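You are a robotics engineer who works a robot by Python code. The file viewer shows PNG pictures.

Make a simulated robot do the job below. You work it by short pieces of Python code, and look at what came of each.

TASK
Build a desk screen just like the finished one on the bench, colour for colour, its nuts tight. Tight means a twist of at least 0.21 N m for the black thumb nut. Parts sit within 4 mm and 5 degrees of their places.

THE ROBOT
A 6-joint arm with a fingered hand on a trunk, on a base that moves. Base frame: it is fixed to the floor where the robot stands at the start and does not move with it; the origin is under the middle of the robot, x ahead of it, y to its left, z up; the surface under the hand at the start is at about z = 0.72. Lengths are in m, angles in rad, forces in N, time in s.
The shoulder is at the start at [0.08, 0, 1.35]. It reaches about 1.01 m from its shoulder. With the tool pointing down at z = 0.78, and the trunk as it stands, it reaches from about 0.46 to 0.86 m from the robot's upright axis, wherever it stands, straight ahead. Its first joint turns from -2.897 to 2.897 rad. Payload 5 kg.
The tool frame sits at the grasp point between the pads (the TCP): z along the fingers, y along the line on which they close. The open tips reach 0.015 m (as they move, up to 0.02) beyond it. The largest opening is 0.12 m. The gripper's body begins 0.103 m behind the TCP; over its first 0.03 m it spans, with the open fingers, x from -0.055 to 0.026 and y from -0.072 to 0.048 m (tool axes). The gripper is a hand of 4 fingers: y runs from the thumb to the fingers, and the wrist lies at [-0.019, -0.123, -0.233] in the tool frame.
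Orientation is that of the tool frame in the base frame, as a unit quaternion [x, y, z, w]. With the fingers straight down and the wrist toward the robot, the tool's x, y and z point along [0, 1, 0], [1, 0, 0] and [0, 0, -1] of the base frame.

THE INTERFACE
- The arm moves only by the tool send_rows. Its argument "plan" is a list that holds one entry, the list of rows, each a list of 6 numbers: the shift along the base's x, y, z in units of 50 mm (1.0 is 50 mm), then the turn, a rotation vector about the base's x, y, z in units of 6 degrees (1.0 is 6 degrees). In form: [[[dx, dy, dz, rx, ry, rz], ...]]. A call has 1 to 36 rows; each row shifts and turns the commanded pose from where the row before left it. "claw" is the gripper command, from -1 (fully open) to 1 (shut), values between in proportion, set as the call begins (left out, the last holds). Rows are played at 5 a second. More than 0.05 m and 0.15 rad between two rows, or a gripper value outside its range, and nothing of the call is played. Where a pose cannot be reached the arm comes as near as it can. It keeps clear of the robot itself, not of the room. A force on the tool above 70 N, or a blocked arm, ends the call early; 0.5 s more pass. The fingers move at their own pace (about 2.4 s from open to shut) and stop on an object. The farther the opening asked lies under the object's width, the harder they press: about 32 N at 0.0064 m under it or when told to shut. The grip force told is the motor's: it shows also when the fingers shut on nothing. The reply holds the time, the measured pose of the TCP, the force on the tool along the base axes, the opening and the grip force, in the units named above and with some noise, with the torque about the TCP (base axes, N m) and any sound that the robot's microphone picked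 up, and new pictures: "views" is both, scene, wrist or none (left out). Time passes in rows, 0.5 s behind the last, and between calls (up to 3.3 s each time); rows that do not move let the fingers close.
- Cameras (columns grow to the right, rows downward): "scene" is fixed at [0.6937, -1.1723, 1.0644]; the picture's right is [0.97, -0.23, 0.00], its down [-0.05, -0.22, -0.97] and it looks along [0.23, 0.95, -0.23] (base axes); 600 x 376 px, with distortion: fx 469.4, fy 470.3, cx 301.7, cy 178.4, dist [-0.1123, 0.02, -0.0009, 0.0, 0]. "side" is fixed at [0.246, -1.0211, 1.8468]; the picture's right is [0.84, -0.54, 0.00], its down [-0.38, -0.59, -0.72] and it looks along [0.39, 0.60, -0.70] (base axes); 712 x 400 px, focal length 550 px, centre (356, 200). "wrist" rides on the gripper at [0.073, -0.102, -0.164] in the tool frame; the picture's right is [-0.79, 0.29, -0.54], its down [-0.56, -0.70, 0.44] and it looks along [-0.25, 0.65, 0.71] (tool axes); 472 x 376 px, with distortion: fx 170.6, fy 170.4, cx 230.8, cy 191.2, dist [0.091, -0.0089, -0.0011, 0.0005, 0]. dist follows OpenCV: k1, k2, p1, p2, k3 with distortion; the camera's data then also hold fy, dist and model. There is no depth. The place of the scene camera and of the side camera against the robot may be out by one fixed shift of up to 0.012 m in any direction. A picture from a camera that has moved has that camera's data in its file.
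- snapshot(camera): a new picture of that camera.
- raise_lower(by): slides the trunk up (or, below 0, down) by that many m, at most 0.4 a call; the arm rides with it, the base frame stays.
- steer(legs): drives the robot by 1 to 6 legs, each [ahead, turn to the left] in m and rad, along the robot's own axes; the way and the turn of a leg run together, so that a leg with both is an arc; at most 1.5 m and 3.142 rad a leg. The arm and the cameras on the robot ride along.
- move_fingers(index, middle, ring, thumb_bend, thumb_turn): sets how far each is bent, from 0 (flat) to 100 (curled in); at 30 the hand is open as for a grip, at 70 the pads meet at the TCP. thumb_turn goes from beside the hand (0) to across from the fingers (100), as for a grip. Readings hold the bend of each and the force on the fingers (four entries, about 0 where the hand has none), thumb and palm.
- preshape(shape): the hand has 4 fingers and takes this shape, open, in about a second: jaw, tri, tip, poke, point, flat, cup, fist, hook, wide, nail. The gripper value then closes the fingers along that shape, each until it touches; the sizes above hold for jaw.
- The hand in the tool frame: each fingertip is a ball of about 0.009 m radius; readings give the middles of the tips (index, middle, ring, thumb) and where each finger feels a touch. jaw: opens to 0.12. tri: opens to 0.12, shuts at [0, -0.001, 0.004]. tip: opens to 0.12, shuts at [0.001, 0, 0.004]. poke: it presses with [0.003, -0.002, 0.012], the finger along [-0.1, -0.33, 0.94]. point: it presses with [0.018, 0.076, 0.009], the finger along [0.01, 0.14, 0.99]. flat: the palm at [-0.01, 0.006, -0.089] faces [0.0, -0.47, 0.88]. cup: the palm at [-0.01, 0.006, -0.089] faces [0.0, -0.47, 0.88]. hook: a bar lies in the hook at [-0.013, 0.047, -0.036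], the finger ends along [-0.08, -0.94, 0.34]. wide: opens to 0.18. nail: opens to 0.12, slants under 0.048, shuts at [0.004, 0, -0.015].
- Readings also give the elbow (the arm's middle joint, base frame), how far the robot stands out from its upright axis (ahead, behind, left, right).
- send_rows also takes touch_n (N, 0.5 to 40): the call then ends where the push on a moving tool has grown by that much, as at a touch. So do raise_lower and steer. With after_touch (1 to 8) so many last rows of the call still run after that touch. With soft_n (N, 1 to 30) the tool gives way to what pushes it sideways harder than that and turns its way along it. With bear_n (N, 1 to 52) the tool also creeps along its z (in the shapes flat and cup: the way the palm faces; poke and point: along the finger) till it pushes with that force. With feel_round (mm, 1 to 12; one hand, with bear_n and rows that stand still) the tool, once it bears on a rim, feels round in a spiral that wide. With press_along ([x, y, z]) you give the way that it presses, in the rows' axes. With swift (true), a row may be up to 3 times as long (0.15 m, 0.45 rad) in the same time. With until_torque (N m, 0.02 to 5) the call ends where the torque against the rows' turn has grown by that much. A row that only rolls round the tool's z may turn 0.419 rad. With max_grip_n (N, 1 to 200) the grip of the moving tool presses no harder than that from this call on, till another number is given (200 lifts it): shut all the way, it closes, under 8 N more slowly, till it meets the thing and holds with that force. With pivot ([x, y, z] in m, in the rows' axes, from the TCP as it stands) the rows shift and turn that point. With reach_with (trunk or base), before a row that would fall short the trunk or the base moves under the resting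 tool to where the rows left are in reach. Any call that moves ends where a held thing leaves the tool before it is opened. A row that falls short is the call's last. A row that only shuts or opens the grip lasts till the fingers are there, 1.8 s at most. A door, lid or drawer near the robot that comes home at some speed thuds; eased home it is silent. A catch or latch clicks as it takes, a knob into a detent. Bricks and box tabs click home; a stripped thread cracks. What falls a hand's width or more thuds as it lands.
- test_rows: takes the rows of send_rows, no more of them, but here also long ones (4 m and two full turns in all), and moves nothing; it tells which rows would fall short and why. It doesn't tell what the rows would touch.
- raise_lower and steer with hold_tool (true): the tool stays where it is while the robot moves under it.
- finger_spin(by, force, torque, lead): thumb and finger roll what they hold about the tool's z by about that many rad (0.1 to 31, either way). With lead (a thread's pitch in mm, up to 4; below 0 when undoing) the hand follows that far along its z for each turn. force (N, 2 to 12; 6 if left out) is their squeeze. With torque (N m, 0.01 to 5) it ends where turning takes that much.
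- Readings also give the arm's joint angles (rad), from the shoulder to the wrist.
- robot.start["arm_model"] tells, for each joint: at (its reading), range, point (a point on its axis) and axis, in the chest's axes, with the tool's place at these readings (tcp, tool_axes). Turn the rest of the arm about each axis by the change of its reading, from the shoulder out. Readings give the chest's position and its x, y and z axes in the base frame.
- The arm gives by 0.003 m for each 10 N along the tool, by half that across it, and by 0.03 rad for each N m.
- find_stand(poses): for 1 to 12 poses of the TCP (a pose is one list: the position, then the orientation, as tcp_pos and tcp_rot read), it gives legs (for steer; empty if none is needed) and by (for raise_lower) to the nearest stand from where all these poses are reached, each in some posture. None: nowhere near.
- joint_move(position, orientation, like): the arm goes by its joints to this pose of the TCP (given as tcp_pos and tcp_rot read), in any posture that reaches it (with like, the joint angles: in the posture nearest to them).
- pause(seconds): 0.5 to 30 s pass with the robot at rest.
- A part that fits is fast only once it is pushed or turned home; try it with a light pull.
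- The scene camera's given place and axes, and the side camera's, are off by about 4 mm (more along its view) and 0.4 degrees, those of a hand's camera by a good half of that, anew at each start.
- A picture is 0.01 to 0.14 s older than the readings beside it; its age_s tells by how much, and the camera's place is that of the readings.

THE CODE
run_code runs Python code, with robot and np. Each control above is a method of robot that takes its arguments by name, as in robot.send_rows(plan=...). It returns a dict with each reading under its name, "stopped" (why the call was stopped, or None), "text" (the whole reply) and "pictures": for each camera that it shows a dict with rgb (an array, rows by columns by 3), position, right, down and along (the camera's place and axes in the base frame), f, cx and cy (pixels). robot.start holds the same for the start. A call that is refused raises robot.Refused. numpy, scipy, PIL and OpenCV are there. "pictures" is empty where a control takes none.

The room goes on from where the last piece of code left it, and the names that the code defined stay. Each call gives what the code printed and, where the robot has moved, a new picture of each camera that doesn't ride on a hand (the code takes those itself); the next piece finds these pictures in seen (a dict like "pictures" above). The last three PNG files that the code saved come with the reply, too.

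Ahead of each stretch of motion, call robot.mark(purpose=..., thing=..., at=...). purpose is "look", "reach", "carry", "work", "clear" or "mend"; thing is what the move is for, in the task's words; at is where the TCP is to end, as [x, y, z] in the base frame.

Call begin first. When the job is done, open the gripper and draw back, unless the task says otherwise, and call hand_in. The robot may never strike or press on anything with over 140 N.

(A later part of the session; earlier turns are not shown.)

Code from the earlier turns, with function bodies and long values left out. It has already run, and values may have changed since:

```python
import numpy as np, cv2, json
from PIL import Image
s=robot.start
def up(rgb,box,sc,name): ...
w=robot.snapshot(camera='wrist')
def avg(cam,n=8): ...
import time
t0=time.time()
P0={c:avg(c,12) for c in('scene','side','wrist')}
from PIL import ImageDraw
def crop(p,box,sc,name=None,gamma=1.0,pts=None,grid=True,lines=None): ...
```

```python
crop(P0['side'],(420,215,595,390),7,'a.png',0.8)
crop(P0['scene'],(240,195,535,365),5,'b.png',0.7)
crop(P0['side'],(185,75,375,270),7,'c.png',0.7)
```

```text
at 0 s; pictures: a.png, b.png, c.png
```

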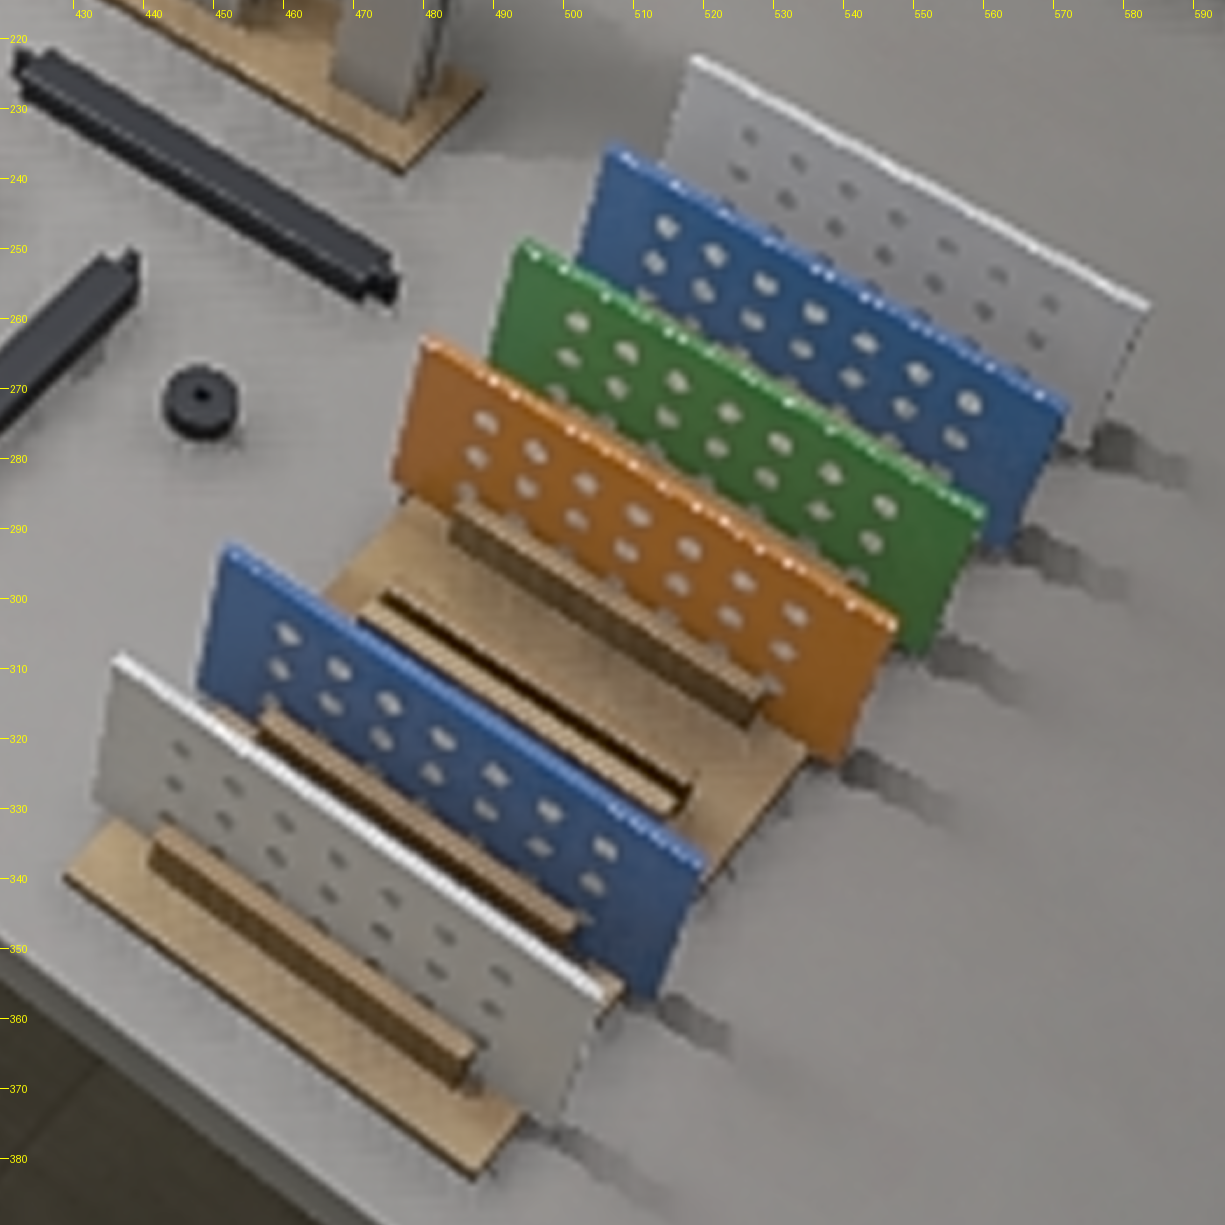

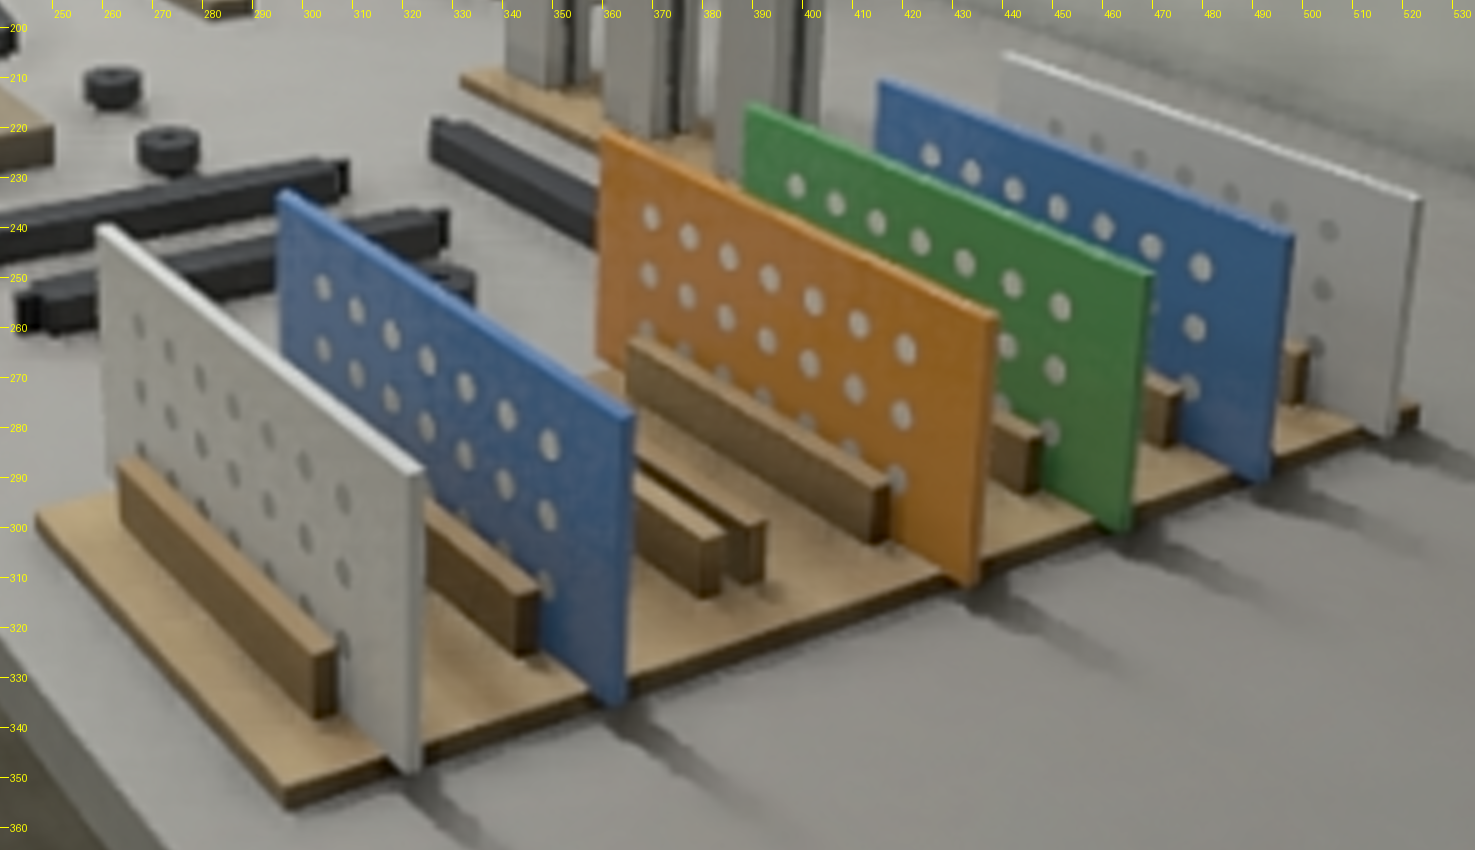

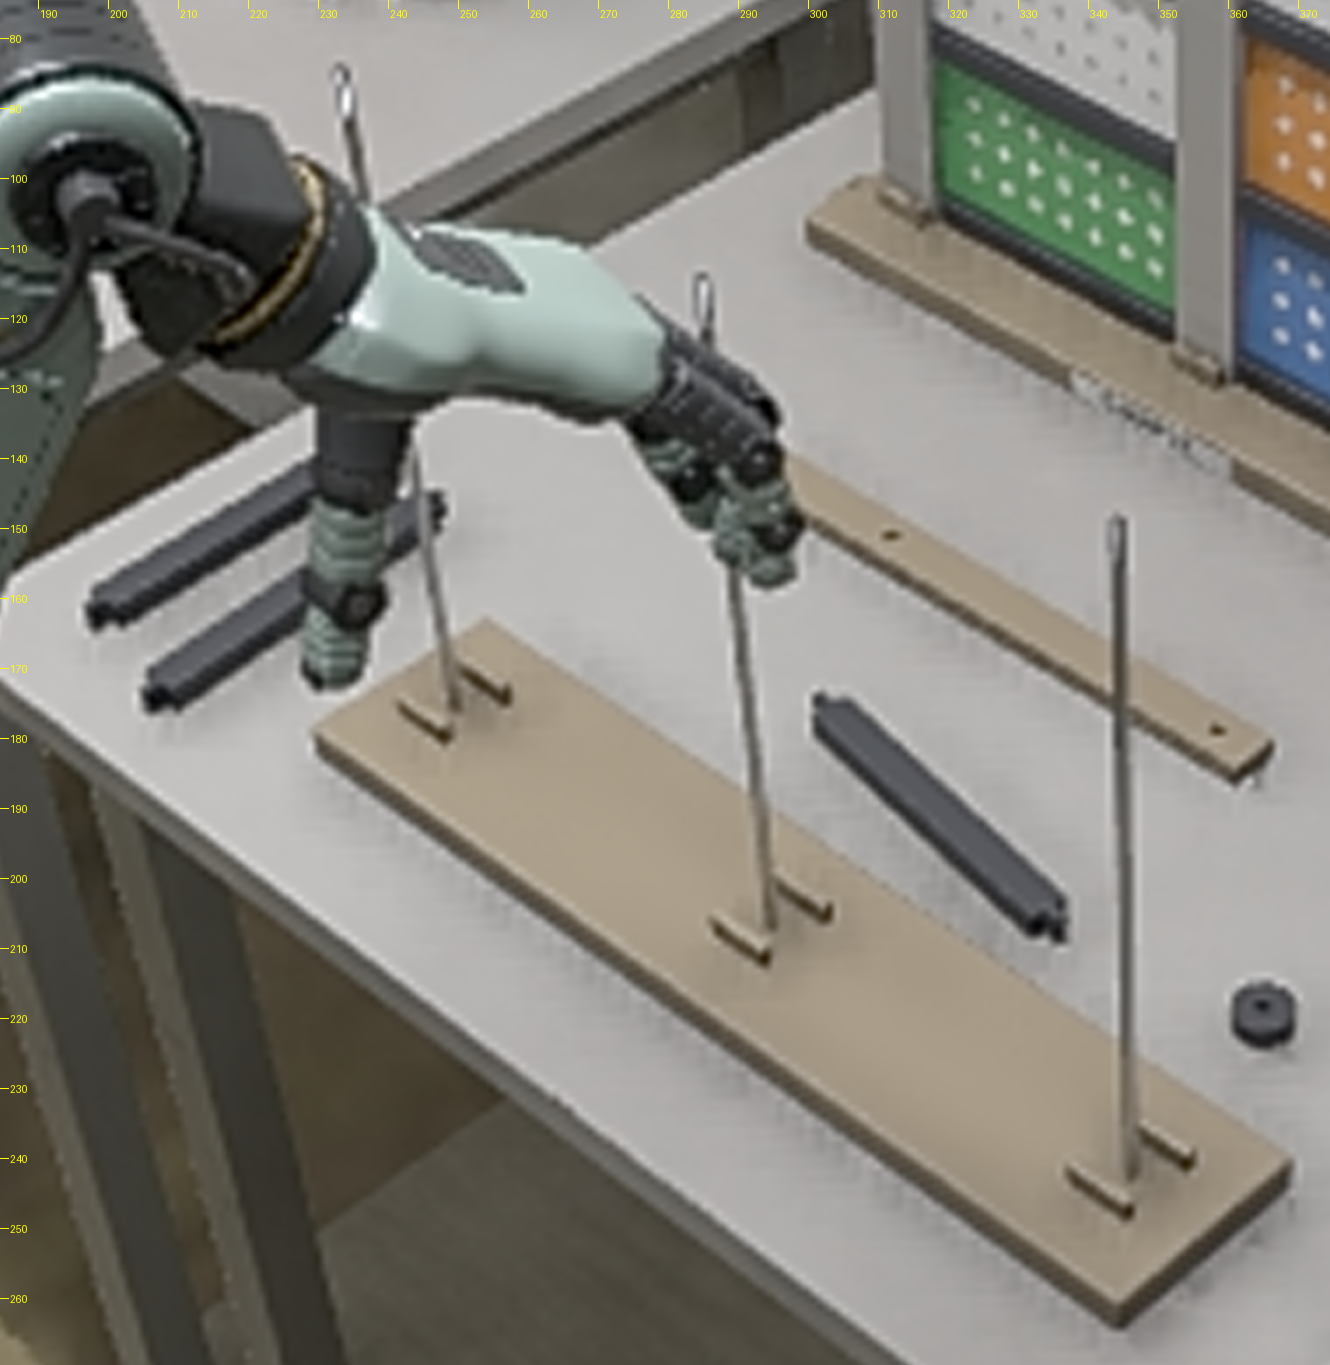

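```python
crop(P0['wrist'],(0,70,130,230),9,'a.png',0.9)
crop(P0['wrist'],(120,100,270,260),8,'b.png',0.9)
crop(P0['wrist'],(190,30,345,170),8,'c.png',0.9)
```

```text
at 0 s; pictures: a.png, b.png, c.png
```

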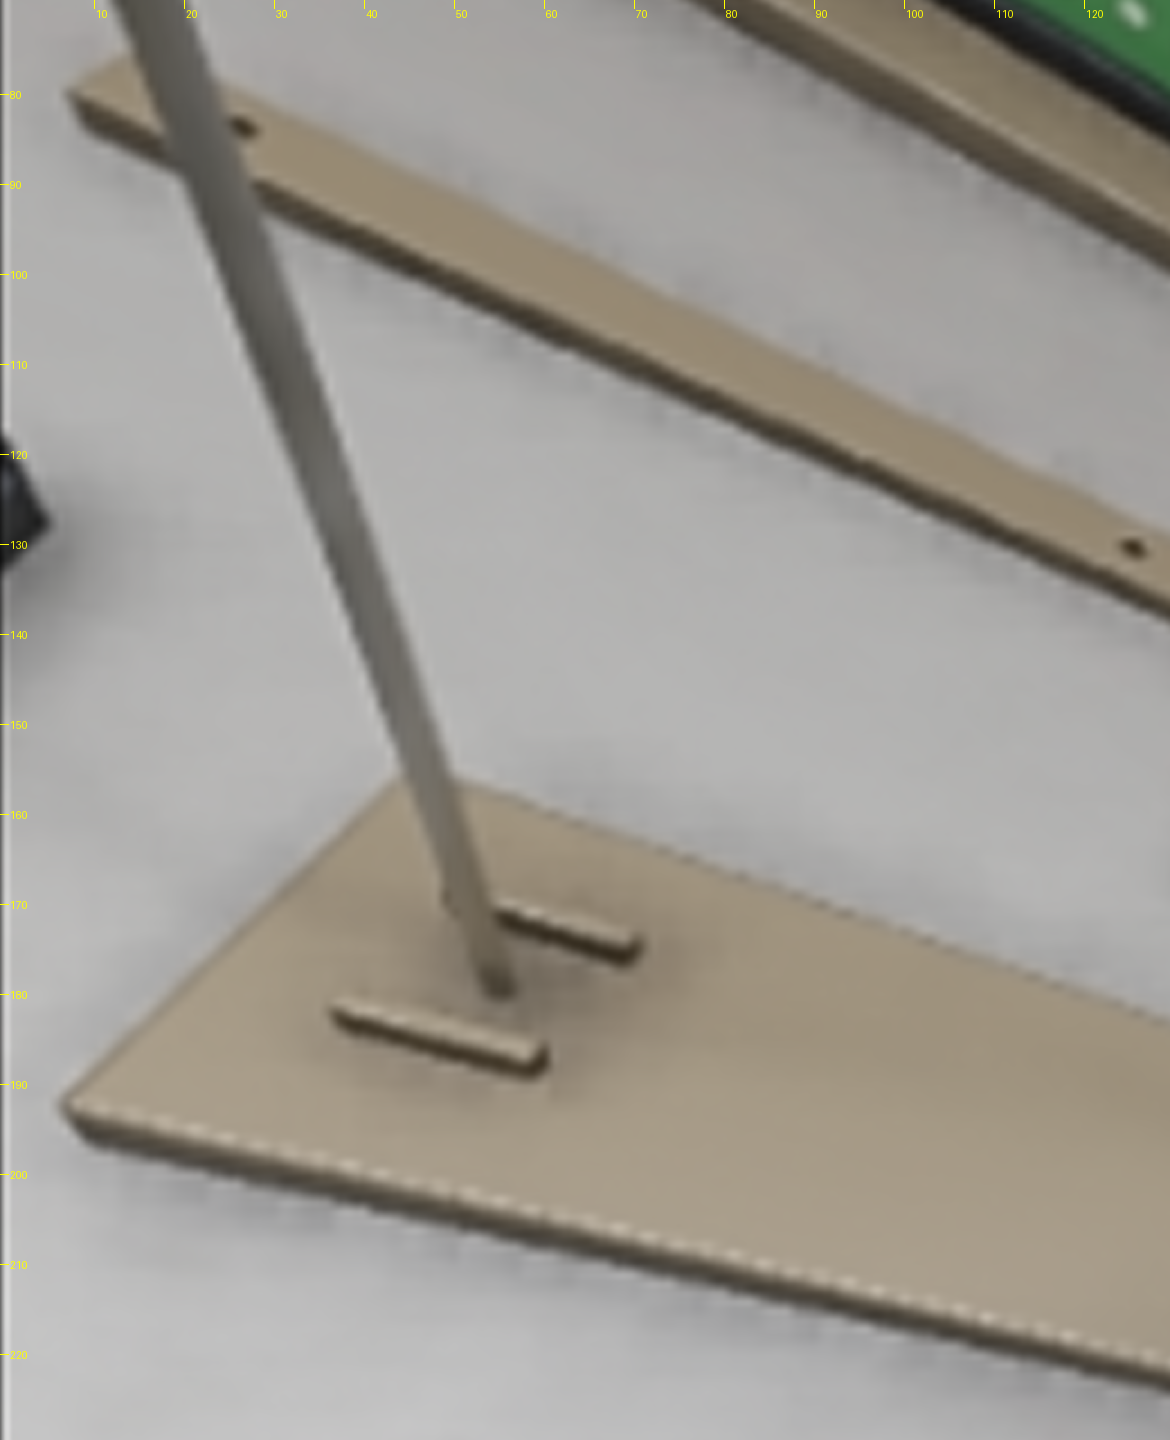

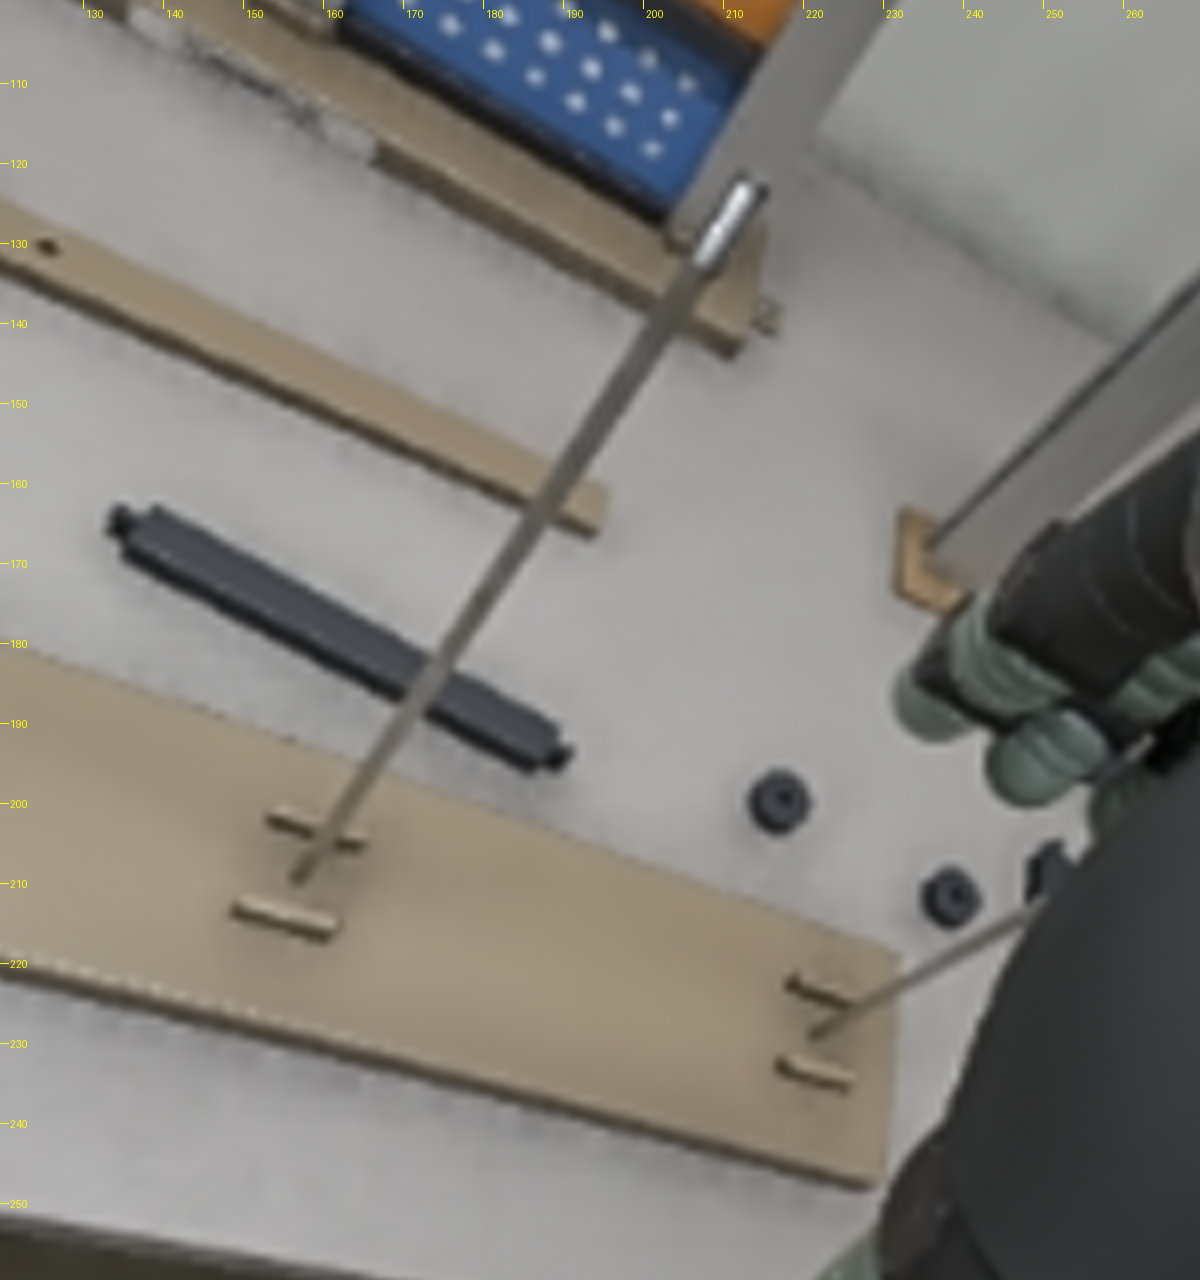

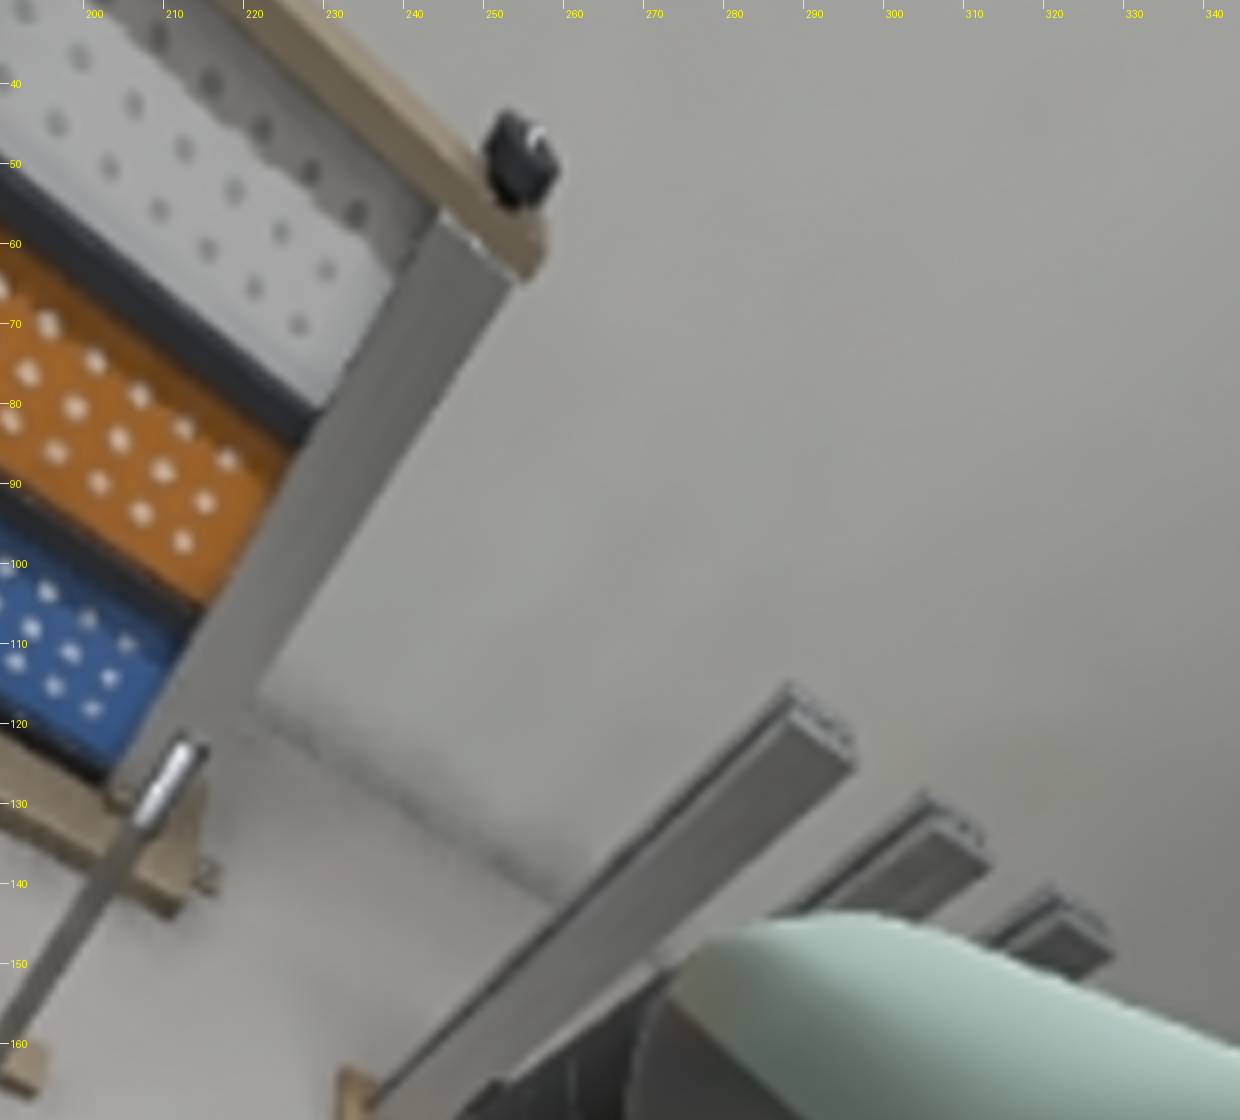

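```python
from scipy.spatial.transform import Rotation as Rot
from scipy.optimize import least_squares
np.set_printoptions(precision=4,suppress=True,linewidth=160)
def camR(p):
    R=np.array([p['right'],p['down'],p['along']],float); U,_,V=np.linalg.svd(R); return U@V
def proj(p,X):
    X=np.atleast_2d(np.asarray(X,float)); c=(X-p['position'])@camR(p).T
    x=c[:,0]/c[:,2]; y=c[:,1]/c[:,2]
    if 'dist' in p:
        k1,k2,p1,p2,k3=p['dist']; r2=x*x+y*y; f=1+k1*r2+k2*r2*r2+k3*r2**3
        x,y=x*f+2*p1*x*y+p2*(r2+2*x*x), y*f+p1*(r2+2*y*y)+2*p2*x*y
    return np.c_[p['f']*x+p['cx'],p.get('fy',p['f'])*y+p['cy']]
def ray(p,uv):
    xd=(uv[0]-p['cx'])/p['f']; yd=(uv[1]-p['cy'])/p.get('fy',p['f']); x,y=xd,yd
    if 'dist' in p:
        k1,k2,p1,p2,k3=p['dist']
        for _ in range(60):
            r2=x*x+y*y; f=1+k1*r2+k2*r2*r2+k3*r2**3
            x,y=(xd-2*p1*x*y-p2*(r2+2*x*x))/f,(yd-p1*(r2+2*y*y)-2*p2*x*y)/f
    d=camR(p).T@np.array([x,y,1.]); return d/np.linalg.norm(d)
def onz(p,uv,z):
    d=ray(p,uv); return p['position']+d*(z-p['position'][2])/d[2]
def tri(obs):
    A=np.zeros((3,3));b=np.zeros(3)
    for p,uv in obs:
        d=ray(p,uv); M=np.eye(3)-np.outer(d,d); A+=M; b+=M@p['position']
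    X=np.linalg.solve(A,b)
    r=least_squares(lambda X:np.concatenate([proj(p,X)[0]-uv for p,uv in obs]),X)
    return r.x,r.fun
def C(x0,y0,sc): return lambda X,Y:np.array([x0+(X+.5)/sc-.5,y0+(Y+.5)/sc-.5])
sA=C(130,55,7); dC=C(185,75,7); wA=C(0,70,9); wB=C(120,100,8); wC=C(190,30,8)
dM=C(290,10,8); dP=C(405,105,9); sM=C(260,55,7); sB=C(215,195,9); dR=C(335,200,9); dK=C(420,215,7); sK=C(240,195,5)
OBS={
'footL':dict(scene=sA(334,872),side=dC(453,708),wrist=wA(498,990)),
'footM':dict(scene=sA(469,988),side=dC(769,929),wrist=wB(299,880)),
'footR':dict(scene=sA(650,1138),side=dC(1129,1179),wrist=wB(815,1035)),
'topM':dict(scene=sA(420,78),side=dC(702,277),wrist=wB(752,187)),
'topR':dict(scene=sA(606,73),side=dC(1117,520)),
'b-+':dict(scene=sA(199,873),side=dC(313,733),wrist=wA(60,1103)),
'b++':dict(scene=sA(437,848),side=dC(487,617)),
'b--':dict(scene=sA(534,1210),side=dC(1115,1300),wrist=wB(880,1185)),
'b+-':dict(scene=sA(845,1157),side=dC(1292,1163),wrist=wB(901,957)),
'b--0':dict(scene=sA(538,1260),side=dC(1117,1330)),
'holeR':dict(scene=sA(1067,962),side=dC(1217,730)),
'holeM':dict(side=dC(890,535),wrist=wA(1132,547)),
'nut1':dict(scene=sB(428,130),side=dR(272,168),wrist=wB(786,797)),
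'nut2':dict(scene=sB(528,244),side=dR(471,345),wrist=wB(959,895)),
'mnutR':dict(scene=sM(638,76),side=dM(982,420),wrist=wC(540,131)),
'mnutM':dict(scene=sM(374,78),side=dM(557,234)),
'mo1':dict(scene=sM(414,521),side=dM(627,704)),
'mb1':dict(scene=sM(414,742),side=dM(625,904),wrist=wB(450,25)),
'mb7':dict(side=dM(851,1023),wrist=wB(653,149)),
'mo7':dict(side=dM(864,822),wrist=wC(183,542)),
'mw7':dict(side=dM(878,605),wrist=wC(299,325)),
'p1--':dict(scene=sM(627,214),side=dP(335,171),wrist=wC(857,768)),
'p2--':dict(scene=sM(797,225),side=dP(570,299),wrist=wC(992,864)),
'p3--':dict(scene=sM(980,233),side=dP(823,417),wrist=wC(1114,953)),
'pb-+':dict(scene=sM(503,1088),side=dP(81,868),wrist=wB(897,590)),
'o1':dict(scene=sK(651,216),side=dK(486,420)),
'o7':dict(scene=sK(906,349),side=dK(795,614)),
'g1':dict(scene=sK(796,185),side=dK(577,321)),
'g7':dict(scene=sK(1060,307),side=dK(884,506)),
'B1':dict(scene=sK(931,154),side=dK(667,226)),
'B7':dict(scene=sK(1201,267),side=dK(969,402)),
'b1':dict(scene=sK(323,287),side=dK(288,634)),
'b7':dict(scene=sK(549,444),side=dK(605,848)),
'w1':dict(scene=sK(139,325),side=dK(181,748)),
'w7':dict(scene=sK(344,497),side=dK(501,974)),
'W1':dict(scene=sK(1054,127),side=dK(749,134)),
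'W7':dict(scene=sK(1329,230),side=dK(1050,303)),
'k--':dict(scene=sK(286,793),side=dK(474,1172)),
'k-+':dict(scene=sK(35,514),side=dK(63,874)),
}
for k,o in OBS.items():
    X,r=tri([(P0[c],uv) for c,uv in o.items()]); print(k,X,np.round(r,1))
```

```text
footL [0.6451 0.1877 0.753 ] [-0.7  0.9 -0.5 -0.8  0.4 -0.3]
footM [ 0.6969 -0.0009  0.75  ] [-0.8  1.1 -0.4 -1.   0.8 -0.5]
footR [ 0.7492 -0.1917  0.7492] [-0.6  1.4 -0.3 -1.5  1.2 -0.3]
topM [ 0.6948 -0.0013  1.0653] [-0.8  3.7 -1.7  0.5  1.8 -1.7]
topR [ 0.7475 -0.1997  1.0723] [-0.8  0.5  0.8 -0.7]
b-+ [0.5901 0.2124 0.7496] [-0.3  0.9 -0.7 -1.5  0.3  0.2]
b++ [0.687  0.2343 0.7514] [-0.9  0.6  0.7 -0.8]
b-- [ 0.7124 -0.2389  0.7459] [-0.3  0.8 -0.6 -0.6  1.  -0.7]
b+- [ 0.8063 -0.2173  0.7469] [-0.8  1.5 -0.4 -1.3  1.5 -0.8]
b--0 [ 0.7126 -0.2445  0.7335] [-0.4  0.2  0.4 -0.4]
holeR [0.9179 0.0008 0.7477] [-0.7  0.5  0.7 -0.7]
holeM [0.8684 0.203  0.7345] [-0.2  0.3  0.1 -0.3]
nut1 [ 0.8432 -0.1413  0.7461] [-0.9  1.4 -0.2 -1.2  1.3 -0.8]
nut2 [ 0.8531 -0.2346  0.7454] [-0.8  1.3 -0.1 -1.1  1.3 -0.8]
mnutR [1.1091 0.0268 1.0656] [-1.1  3.3  0.4 -0.5  2.1 -1.4]
mnutM [1.0531 0.2053 1.0725] [-1.   0.6  1.  -0.6]
mo1 [1.0625 0.1689 0.8884] [-0.9  0.5  0.8 -0.6]
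mb1 [1.0592 0.1609 0.7937] [-1.4  0.8  1.1  0.9  0.5 -1.9]
mb7 [1.1003 0.0688 0.778 ] [-0.1  0.5  0.2 -0.5]
mo7 [1.1008 0.069  0.8729] [-0.1  0.7  0.2 -0.7]
mw7 [1.101  0.0687 0.9681] [ 0.   0.8  0.1 -0.6]
p1-- [ 1.0327 -0.1941  1.024 ] [ 0.1  3.  -1.4 -0.4  3.1 -1.8]
p2-- [ 1.056  -0.271   1.0231] [-0.8  3.4 -0.  -1.6  3.1 -1.2]
p3-- [ 1.0779 -0.3472  1.0242] [-1.   3.5  0.3 -1.5  3.4 -1.6]
pb-+ [ 1.0065 -0.1527  0.7353] [-1.   1.5  0.1 -1.   1.5 -1.2]
o1 [ 0.9639 -0.505   0.799 ] [-0.9  0.6  1.3 -1. ]
o7 [ 0.996  -0.6195  0.7974] [-1.1  0.6  1.7 -1.2]
g1 [ 1.0214 -0.49    0.7992] [-1.1  0.6  1.5 -1. ]
g7 [ 1.0534 -0.6049  0.7981] [-1.2  0.6  1.8 -1.1]
B1 [ 1.0787 -0.476   0.8006] [-1.1  0.6  1.6 -1. ]
B7 [ 1.1109 -0.5903  0.799 ] [-1.3  0.7  2.  -1.1]
b1 [ 0.8484 -0.5348  0.7977] [-0.7  0.4  0.9 -0.8]
b7 [ 0.8802 -0.6495  0.7967] [-0.8  0.5  1.1 -1. ]
w1 [ 0.7905 -0.5495  0.7973] [-0.5  0.3  0.6 -0.7]
w7 [ 0.8223 -0.6642  0.7961] [-0.6  0.4  1.  -0.9]
W1 [ 1.1362 -0.4601  0.8005] [-1.2  0.6  1.6 -1. ]
W7 [ 1.1681 -0.5757  0.7999] [-1.4  0.7  2.1 -1.1]
k-- [ 0.8022 -0.6888  0.7315] [-0.4  0.3  0.6 -0.7]
k-+ [ 0.7598 -0.5376  0.7346] [-0.6  0.4  0.7 -0.8]
at 0 s; pictures: none, as the robot has not moved
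```

```python
def adj(p,v):
    q=dict(p); R=camR(p)@Rot.from_rotvec(v[3:6]).as_matrix().T
    q['right'],q['down'],q['along']=R; q['position']=p['position']+v[:3]; return q
names=list(OBS); X0=np.array([tri([(P0[c],uv) for c,uv in OBS[k].items()])[0] for k in names])
cams=['scene','side','wrist']
def res(v):
    cs={c:adj(P0[c],v[6*i:6*i+6]) for i,c in enumerate(cams)}
    X=dict(zip(names,v[18:].reshape(-1,3))); r=[]
    for k in names:
        for c,uv in OBS[k].items(): r+=list((proj(cs[c],X[k])[0]-uv)/0.35)
    r+=list(v[0:3]/0.008)+list(v[3:6]/0.006)+list(v[6:9]/0.008)+list(v[9:12]/0.006)+list(v[12:15]/0.002)+list(v[15:18]/0.004)
    for g in (['footL','footM','footR','b-+','b++','b--','b+-'],['o1','o7','g1','g7','B1','B7','b1','b7','w1','w7','W1','W7'],['p1--','p2--','p3--'],['nut1','nut2'],['holeR','holeM'],['k--','k-+','pb-+'],['mnutR','mnutM']):
        z=np.array([X[k][2] for k in g]); r+=list((z-z.mean())/0.0005)
    for a,b in(('footM','topM'),('footR','topR'),('mb7','mo7'),('mb7','mw7'),('mo1','mb1')): r+=list((X[a]-X[b])[:2]/0.0007)
    return np.array(r)
sol=least_squares(res,np.r_[np.zeros(18),X0.ravel()],loss='soft_l1')
print(sol.x[:18].reshape(3,6))
CS={c:adj(P0[c],sol.x[6*i:6*i+6]) for i,c in enumerate(cams)}
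XX=dict(zip(names,sol.x[18:].reshape(-1,3)))
for k in names: print(k,XX[k],np.round(np.concatenate([proj(CS[c],XX[k])[0]-uv for c,uv in OBS[k].items()]),1))
```

```text
[[ 0.0021  0.0029 -0.0104 -0.004   0.006  -0.0006]
 [-0.0022 -0.0008  0.0006 -0.0027  0.0004 -0.0017]
 [ 0.     -0.0001  0.0004 -0.0023  0.0012  0.0008]]
footL [0.6488 0.1935 0.7371] [ 0.2  0.6 -0.1  0.  -0.   0. ]
footM [ 0.6999 -0.0005  0.7372] [-0.   0.3  0.3  0.1 -0.2 -0. ]
footR [ 0.7514 -0.1927  0.7372] [ 0.1  0.6  0.1 -0.4 -0.6  0.1]
topM [ 0.6999 -0.0005  1.0585] [ 0.   0.1 -0.2  0.3  0.1 -0.2]
topR [ 0.7516 -0.1925  1.0587] [-0.2 -0.   0.2  0.1]
b-+ [0.5922 0.2179 0.7367] [ 0.1 -0.2 -0.7 -1.2  0.1  0.2]
b++ [0.6892 0.2408 0.7367] [-0.5 -0.2  0.4 -0.1]
b-- [ 0.7138 -0.242   0.7367] [-0.  -0.8  0.   0.5  0.  -0.2]
b+- [ 0.808  -0.2198  0.7367] [-0.1 -0.   0.  -0.2  0.3 -0. ]
b--0 [ 0.7143 -0.2415  0.7194] [ 0.1 -0.1 -0.1  0.2]
holeR [0.9223 0.0087 0.7302] [ 0.1  0.1 -0.2  0. ]
holeM [0.87   0.203  0.7299] [-0.3 -0.3  0.2  0.1]
nut1 [ 0.8455 -0.1425  0.7346] [-0.1  0.1  0.1 -0.1 -0.   0. ]
nut2 [ 0.8548 -0.2367  0.7345] [-0.  -0.1  0.1  0.  -0.1 -0. ]
mnutR [1.1148 0.0305 1.0568] [-0.2 -0.1  0.3 -0.4 -0.5  0.5]
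mnutM [1.062  0.2197 1.0566] [-0.1 -0.1  0.1 -0.1]
mo1 [1.0675 0.1738 0.8727] [-0.1 -0.4  0.5  0.8]
mb1 [1.0676 0.1735 0.7762] [-0.1 -0.1  0.3  0.9 -3.  -1.6]
mb7 [1.1034 0.0684 0.7726] [-0.  0. -0. -0.]
mo7 [1.1034 0.0684 0.8687] [-0.  0.  0. -0.]
mw7 [1.1034 0.0684 0.9649] [ 0. -0. -0.  0.]
p1-- [ 1.0356 -0.1926  1.0142] [ 0.5 -0.  -1.9  0.5  0.  -0.1]
p2-- [ 1.0592 -0.2711  1.0138] [ 0.1  0.  -0.3 -0.6  0.3  0.3]
p3-- [ 1.0807 -0.3478  1.0141] [ 0.1  0.4 -0.1 -0.2  0.3  0.1]
pb-+ [ 1.0093 -0.153   0.7227] [ 0.1  0.1 -0.1  0.1 -0.  -0.2]
o1 [ 0.9661 -0.5042  0.7853] [ 0.   0.1 -0.  -0. ]
o7 [ 0.9969 -0.6204  0.7852] [-0.1 -0.1  0.1  0. ]
g1 [ 1.0239 -0.4889  0.7853] [-0. -0.  0. -0.]
g7 [ 1.0547 -0.6053  0.7852] [-0.  -0.1  0.1  0. ]
B1 [ 1.0822 -0.4738  0.7855] [ 0.1  0.2 -0.1 -0.1]
B7 [ 1.113  -0.5899  0.7852] [-0. -0.  0.  0.]
b1 [ 0.8498 -0.5349  0.7852] [ 0.  -0.1 -0.   0.1]
b7 [ 0.8808 -0.6509  0.7852] [-0. -0.  0.  0.]
w1 [ 0.7919 -0.5498  0.7852] [ 0.  -0.1 -0.1  0.1]
w7 [ 0.823  -0.6659  0.7852] [-0.1  0.   0.1 -0.1]
W1 [ 1.1401 -0.4579  0.7853] [ 0.1  0.  -0.1  0. ]
W7 [ 1.1711 -0.5745  0.7853] [ 0.   0.1 -0.1 -0. ]
k-- [ 0.8021 -0.6918  0.7223] [-0.  -0.2  0.1  0.2]
k-+ [ 0.7608 -0.538   0.7226] [-0.1  0.1  0.1 -0.2]
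at 0 s; pictures: none, as the robot has not moved
```

```python
ang=np.arctan2(XX['footR'][0]-XX['footL'][0],XX['footL'][1]-XX['footR'][1]); print(np.degrees(ang))
O=np.array([0.700,0.0001,0]); RW=Rot.from_euler('z',ang).as_matrix()
def W(u,v,z): return O+RW@np.array([u,v,z])
def toW(X): return (np.asarray(X)-O)@RW
for k in names: print(k,toW(XX[k]))
def rect(p,org,ea,eb,ar,br,ppm,name=None,gamma=0.8,step=0.01,pts=None):
    # image right = ea, image up = eb
    a=np.arange(ar[0],ar[1],1/ppm); b=np.arange(br[1],br[0],-1/ppm)
    A,B=np.meshgrid(a,b); X=np.asarray(org)+A.reshape(-1,1)*np.asarray(ea)+B.reshape(-1,1)*np.asarray(eb)
    uv=proj(p,X).astype(np.float32)
    im=cv2.remap(np.clip(np.asarray(p['rgb'],np.float32)/255,0,1)**gamma*255,uv[:,0].reshape(A.shape),uv[:,1].reshape(A.shape),cv2.INTER_CUBIC)
    im=Image.fromarray(np.clip(im,0,255).astype(np.uint8)); d=ImageDraw.Draw(im)
    for t in np.arange(np.ceil(ar[0]/step),ar[1]/step):
        x=(t*step-ar[0])*ppm; d.line([(x,0),(x,8)],fill=(255,255,0)); d.text((x+2,8),'%d'%round(t*step*1000),fill=(255,255,0))
    for t in np.arange(np.ceil(br[0]/step),br[1]/step):
        y=(br[1]-t*step)*ppm; d.line([(0,y),(8,y)],fill=(255,255,0)); d.text((10,y-5),'%d'%round(t*step*1000),fill=(255,255,0))
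    if pts is not None:
        for q in pts:
            x=(q[0]-ar[0])*ppm; y=(br[1]-q[1])*ppm; d.line([(x-5,y),(x+5,y)],fill=(0,255,0)); d.line([(x,y-5),(x,y+5)],fill=(0,255,0))
    if name: im.save(name)
    return im
EU,EV,EZ=RW.T
rect(CS['side'],W(0,0,0.735),-EV,EU,(-0.40,0.55),(-0.12,0.33),1600,'a.png',step=0.05)
rect(CS['side'],W(0,0,1.014),-EV,EU,(0.22,0.48),(0.24,0.32),5500,'b.png')
rect(CS['side'],W(0.4,0,0),-EV,EZ,(-0.18,0.33),(0.70,1.08),2800,'c.png',step=0.02)
```

```text
14.886569196573163
footL [0.0002 0.2    0.7371]
footM [-0.0003 -0.0005  0.7372]
footR [ 0.0002 -0.1995  0.7372]
topM [-0.0002 -0.0006  1.0585]
topR [ 0.0004 -0.1993  1.0587]
b-+ [-0.0482  0.2382  0.7367]
b++ [0.0514 0.2354 0.7367]
b-- [-0.0489 -0.2376  0.7367]
b+- [ 0.0479 -0.2403  0.7367]
b--0 [-0.0482 -0.2371  0.7194]
holeR [ 0.217  -0.0488  0.7302]
holeM [0.2164 0.1524 0.7299]
nut1 [ 0.104  -0.1752  0.7346]
nut2 [ 0.0888 -0.2686  0.7345]
mnutR [ 0.4087 -0.0772  1.0568]
mnutM [0.4063 0.1192 1.0566]
mo1 [0.3998 0.0735 0.8727]
mb1 [0.3998 0.0731 0.7762]
mb7 [ 0.4074 -0.0377  0.7726]
mo7 [ 0.4074 -0.0376  0.8687]
mw7 [ 0.4074 -0.0377  0.9649]
p1-- [ 0.2748 -0.2725  1.0142]
p2-- [ 0.2775 -0.3544  1.0138]
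p3-- [ 0.2786 -0.434   1.0141]
pb-+ [ 0.2596 -0.2274  0.7227]
o1 [ 0.1276 -0.5557  0.7853]
o7 [ 0.1275 -0.6759  0.7852]
g1 [ 0.1874 -0.5558  0.7853]
g7 [ 0.1872 -0.6762  0.7852]
B1 [ 0.2476 -0.5562  0.7855]
B7 [ 0.2475 -0.6763  0.7852]
b1 [ 0.0074 -0.5555  0.7852]
b7 [ 0.0075 -0.6757  0.7852]
w1 [-0.0524 -0.555   0.7852]
w7 [-0.0523 -0.6753  0.7852]
W1 [ 0.3076 -0.5557  0.7853]
W7 [ 0.3077 -0.6764  0.7853]
k-- [-0.0791 -0.6949  0.7223]
k-+ [-0.0795 -0.5357  0.7226]
at 0 s; pictures: a.png, b.png, c.png
```

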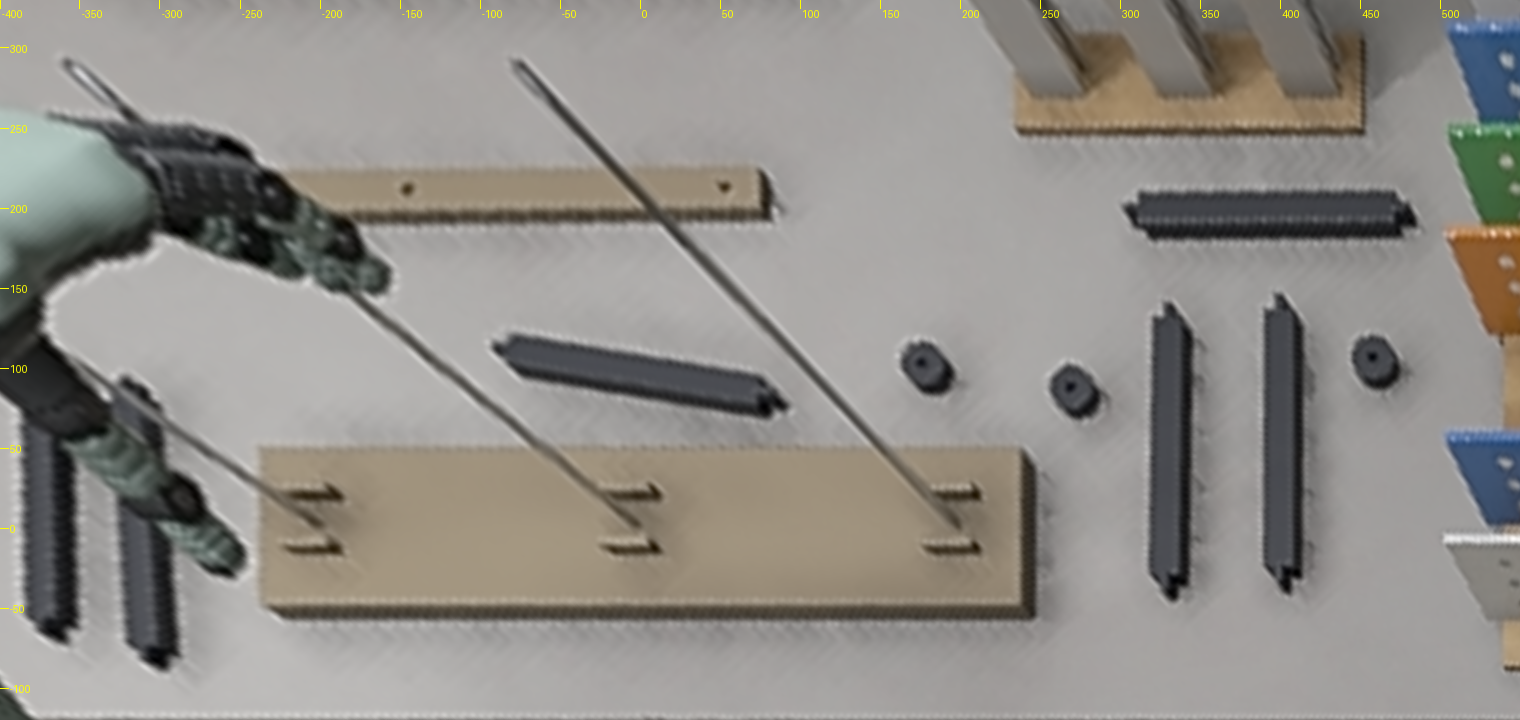

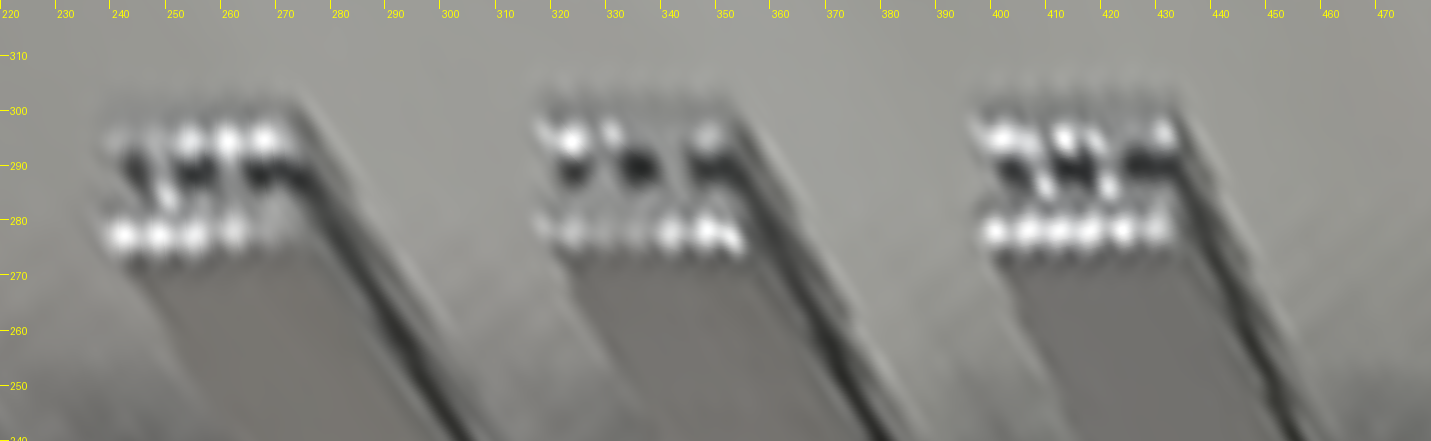

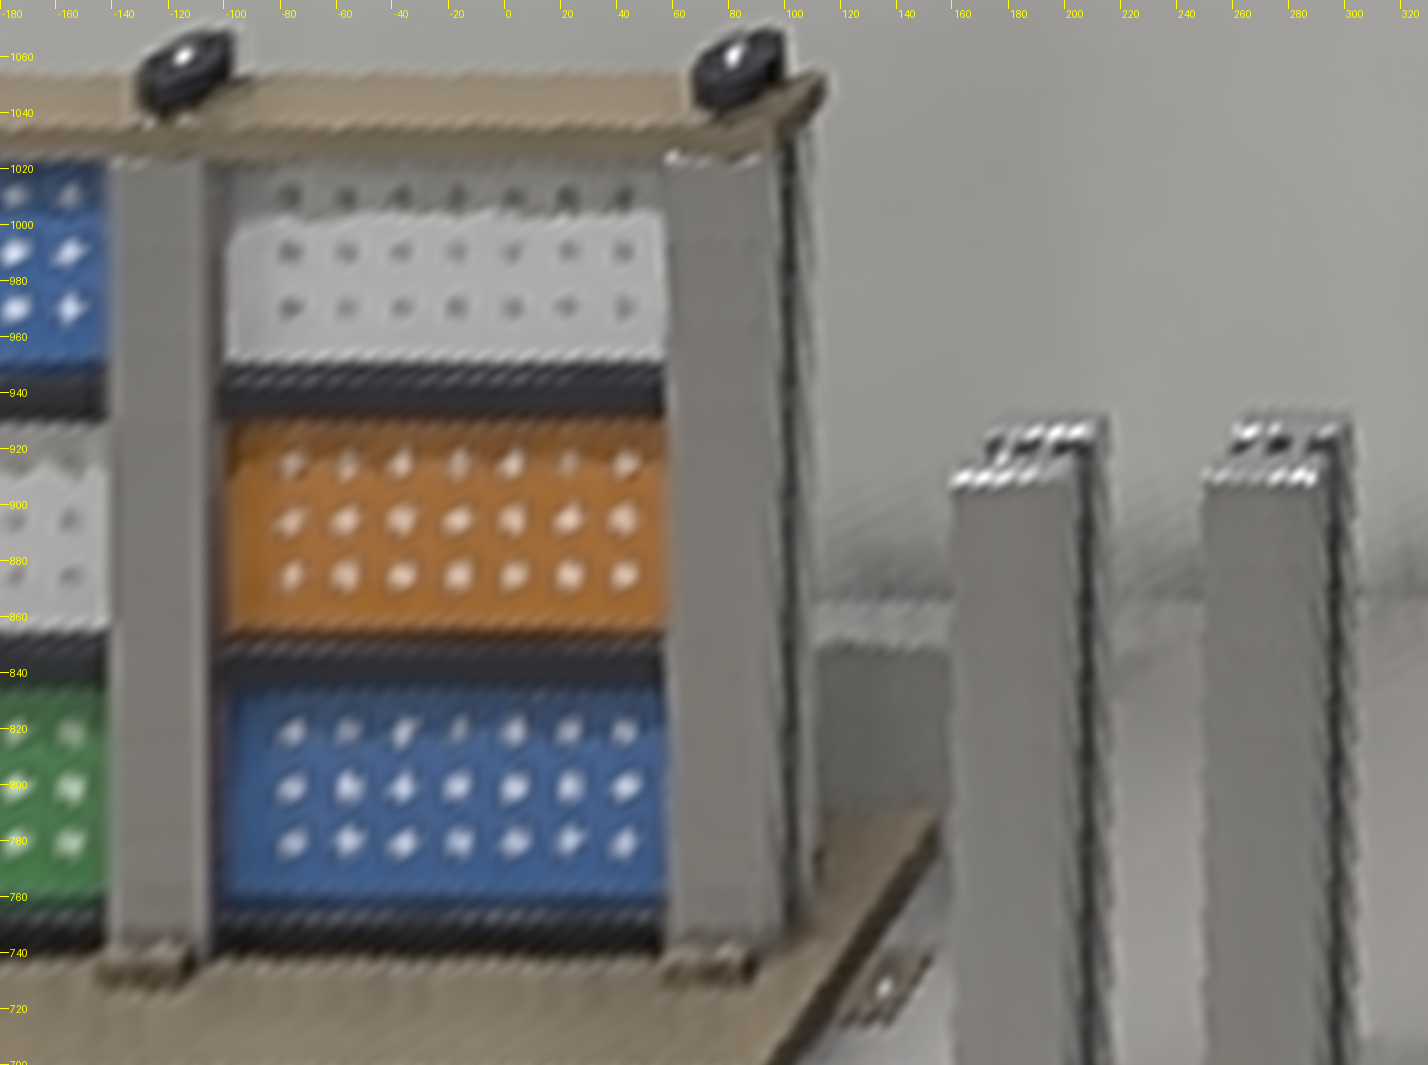

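```python
AM=s['arm_model']; q0=np.array(AM['at']); QR=np.array(AM['range']); AP=np.array(AM['point']); AX=np.array(AM['axis'])
T0=np.array(AM['tcp']); R0=np.array(AM['tool_axes']).T
def fk(q,full=False):
    R=np.eye(3); t=np.zeros(3); pts=[]; axs=[]
    for i in range(7):
        pts.append(R@AP[i]+t); axs.append(R@AX[i])
        if i==2: continue
        Ri=Rot.from_rotvec(AX[i]/np.linalg.norm(AX[i])*(q[i]-q0[i])).as_matrix()
        t=t+R@(AP[i]-Ri@AP[i]); R=R@Ri
    if full: return R@T0+t,R@R0,np.array(pts),np.array(axs)
    return R@T0+t,R@R0
def ik(p,R,qi=None,it=60):
    q=(q0 if qi is None else qi).copy()
    for _ in range(it):
        t,Rr,pts,axs=fk(q,True)
        e=np.r_[p-t,0.3*Rot.from_matrix(R@Rr.T).as_rotvec()]
        if np.linalg.norm(e)<1e-5: break
        J=np.r_[np.cross(axs,t-pts).T,0.3*axs.T]
        dq=J.T@np.linalg.solve(J@J.T+1e-4*np.eye(6),e); dq*=min(1,0.4/np.abs(dq).max())
        q=q+dq; q[3]=max(q[3],0.04)
    return q,np.linalg.norm(e)
def Rdown(yaw): return Rot.from_euler('z',yaw).as_matrix()@np.array([[0,1,0],[1,0,0],[0,0,-1.]])
def margin(q):
    m=np.minimum(q-QR[:,0],QR[:,1]-q); m[2]=9; return m.min()
def reach(base,h,p,R,qi=None):
    Rb=Rot.from_euler('z',base[2]).as_matrix()
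    pl=Rb.T@(p-np.array([base[0],base[1],h])); Rl=Rb.T@R
    if qi is None:
        qi=np.array([-np.arctan2(pl[1],pl[0]-0.08),0.7,0,1.6,0,-1.4,0])
    q,e=ik(pl,Rl,qi)
    el=Rb@fk(q,True)[2][3]+np.array([base[0],base[1],h])
    return q,e,el
t,R,pts,axs=fk(np.zeros(7),True); print(t,R,pts,axs)
print(np.linalg.norm(AP[3]-AP[1]),np.linalg.norm(AP[5]-AP[3]))
for uv in [(880,925),(1075,940),(885,1128)]:
    for z in (0,0.2,0.4): print(uv,z,onz(CS['wrist'],np.array(uv)/3,z))
for uv in [(0,700),(620,810),(1070,905)]: print(toW(onz(CS['wrist'],np.array(uv)/3,0.72)))
for uv in [(140,341),(190,365),(208,399),(75,352)]:
    print([onz(CS['side'],uv,z) for z in (0.25,0.35)])
for uv in [(235,298),(208,278)]: print(toW(onz(CS['side'],uv,0)))
crop(P0['wrist'],(250,240,472,376),6,'a.png',0.6)
crop(P0['side'],(0,90,300,400),4,'b.png',0.6)
crop(P0['scene'],(0,0,300,376),3.5,'c.png',0.6)
```

```text
[ 0.0381  0.0195 -1.0071] [[-0.0001  0.7988 -0.6016]
 [ 1.      0.     -0.0001]
 [-0.0001 -0.6016 -0.7988]] [[ 0.0799  0.0001  0.1051]
 [ 0.0799  0.      0.0001]
 [ 0.0799  0.     -0.122 ]
 [ 0.1187  0.     -0.4071]
 [ 0.08    0.     -0.5159]
 [ 0.0801 -0.     -0.7469]
 [ 0.0802 -0.     -0.817 ]] [[ 0.0001  0.     -1.    ]
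 [ 0.     -0.9999  0.    ]
 [ 0.      0.      0.    ]
 [ 0.     -0.9999  0.    ]
 [ 0.0002 -0.     -1.    ]
 [-0.     -1.      0.    ]
 [ 0.0002 -0.0001 -1.    ]]
0.4090030195487559 0.34206357596213016
(880, 925) 0 [ 0.9204 -1.3331  0.    ]
(880, 925) 0.2 [ 0.8483 -1.1124  0.2   ]
(880, 925) 0.4 [ 0.7762 -0.8916  0.4   ]
(1075, 940) 0 [ 1.2212 -2.2425  0.    ]
(1075, 940) 0.2 [ 1.0989 -1.8699  0.2   ]
(1075, 940) 0.4 [ 0.9765 -1.4972  0.4   ]
(885, 1128) 0 [ 0.5553 -1.3559  0.    ]
(885, 1128) 0.2 [ 0.5441 -1.1314  0.2   ]
(885, 1128) 0.4 [ 0.533  -0.9068  0.4   ]
[-0.1129  0.2119  0.72  ]
[-0.1191 -0.1792  0.72  ]
[-0.1127 -0.9078  0.72  ]
[array([0.1762, 0.1768, 0.25  ]), array([0.1804, 0.1017, 0.35  ])]
[array([0.2829, 0.0046, 0.25  ]), array([ 0.2804, -0.0596,  0.35  ])]
[array([ 0.2877, -0.133 ,  0.25  ]), array([ 0.285 , -0.1886,  0.35  ])]
[array([-0.0128,  0.2512,  0.25  ]), array([0.0032, 0.1715, 0.35  ])]
[-0.0541  0.3774  0.    ]
[-0.0656  0.5413  0.    ]
at 0 s; pictures: a.png, b.png, c.png
```

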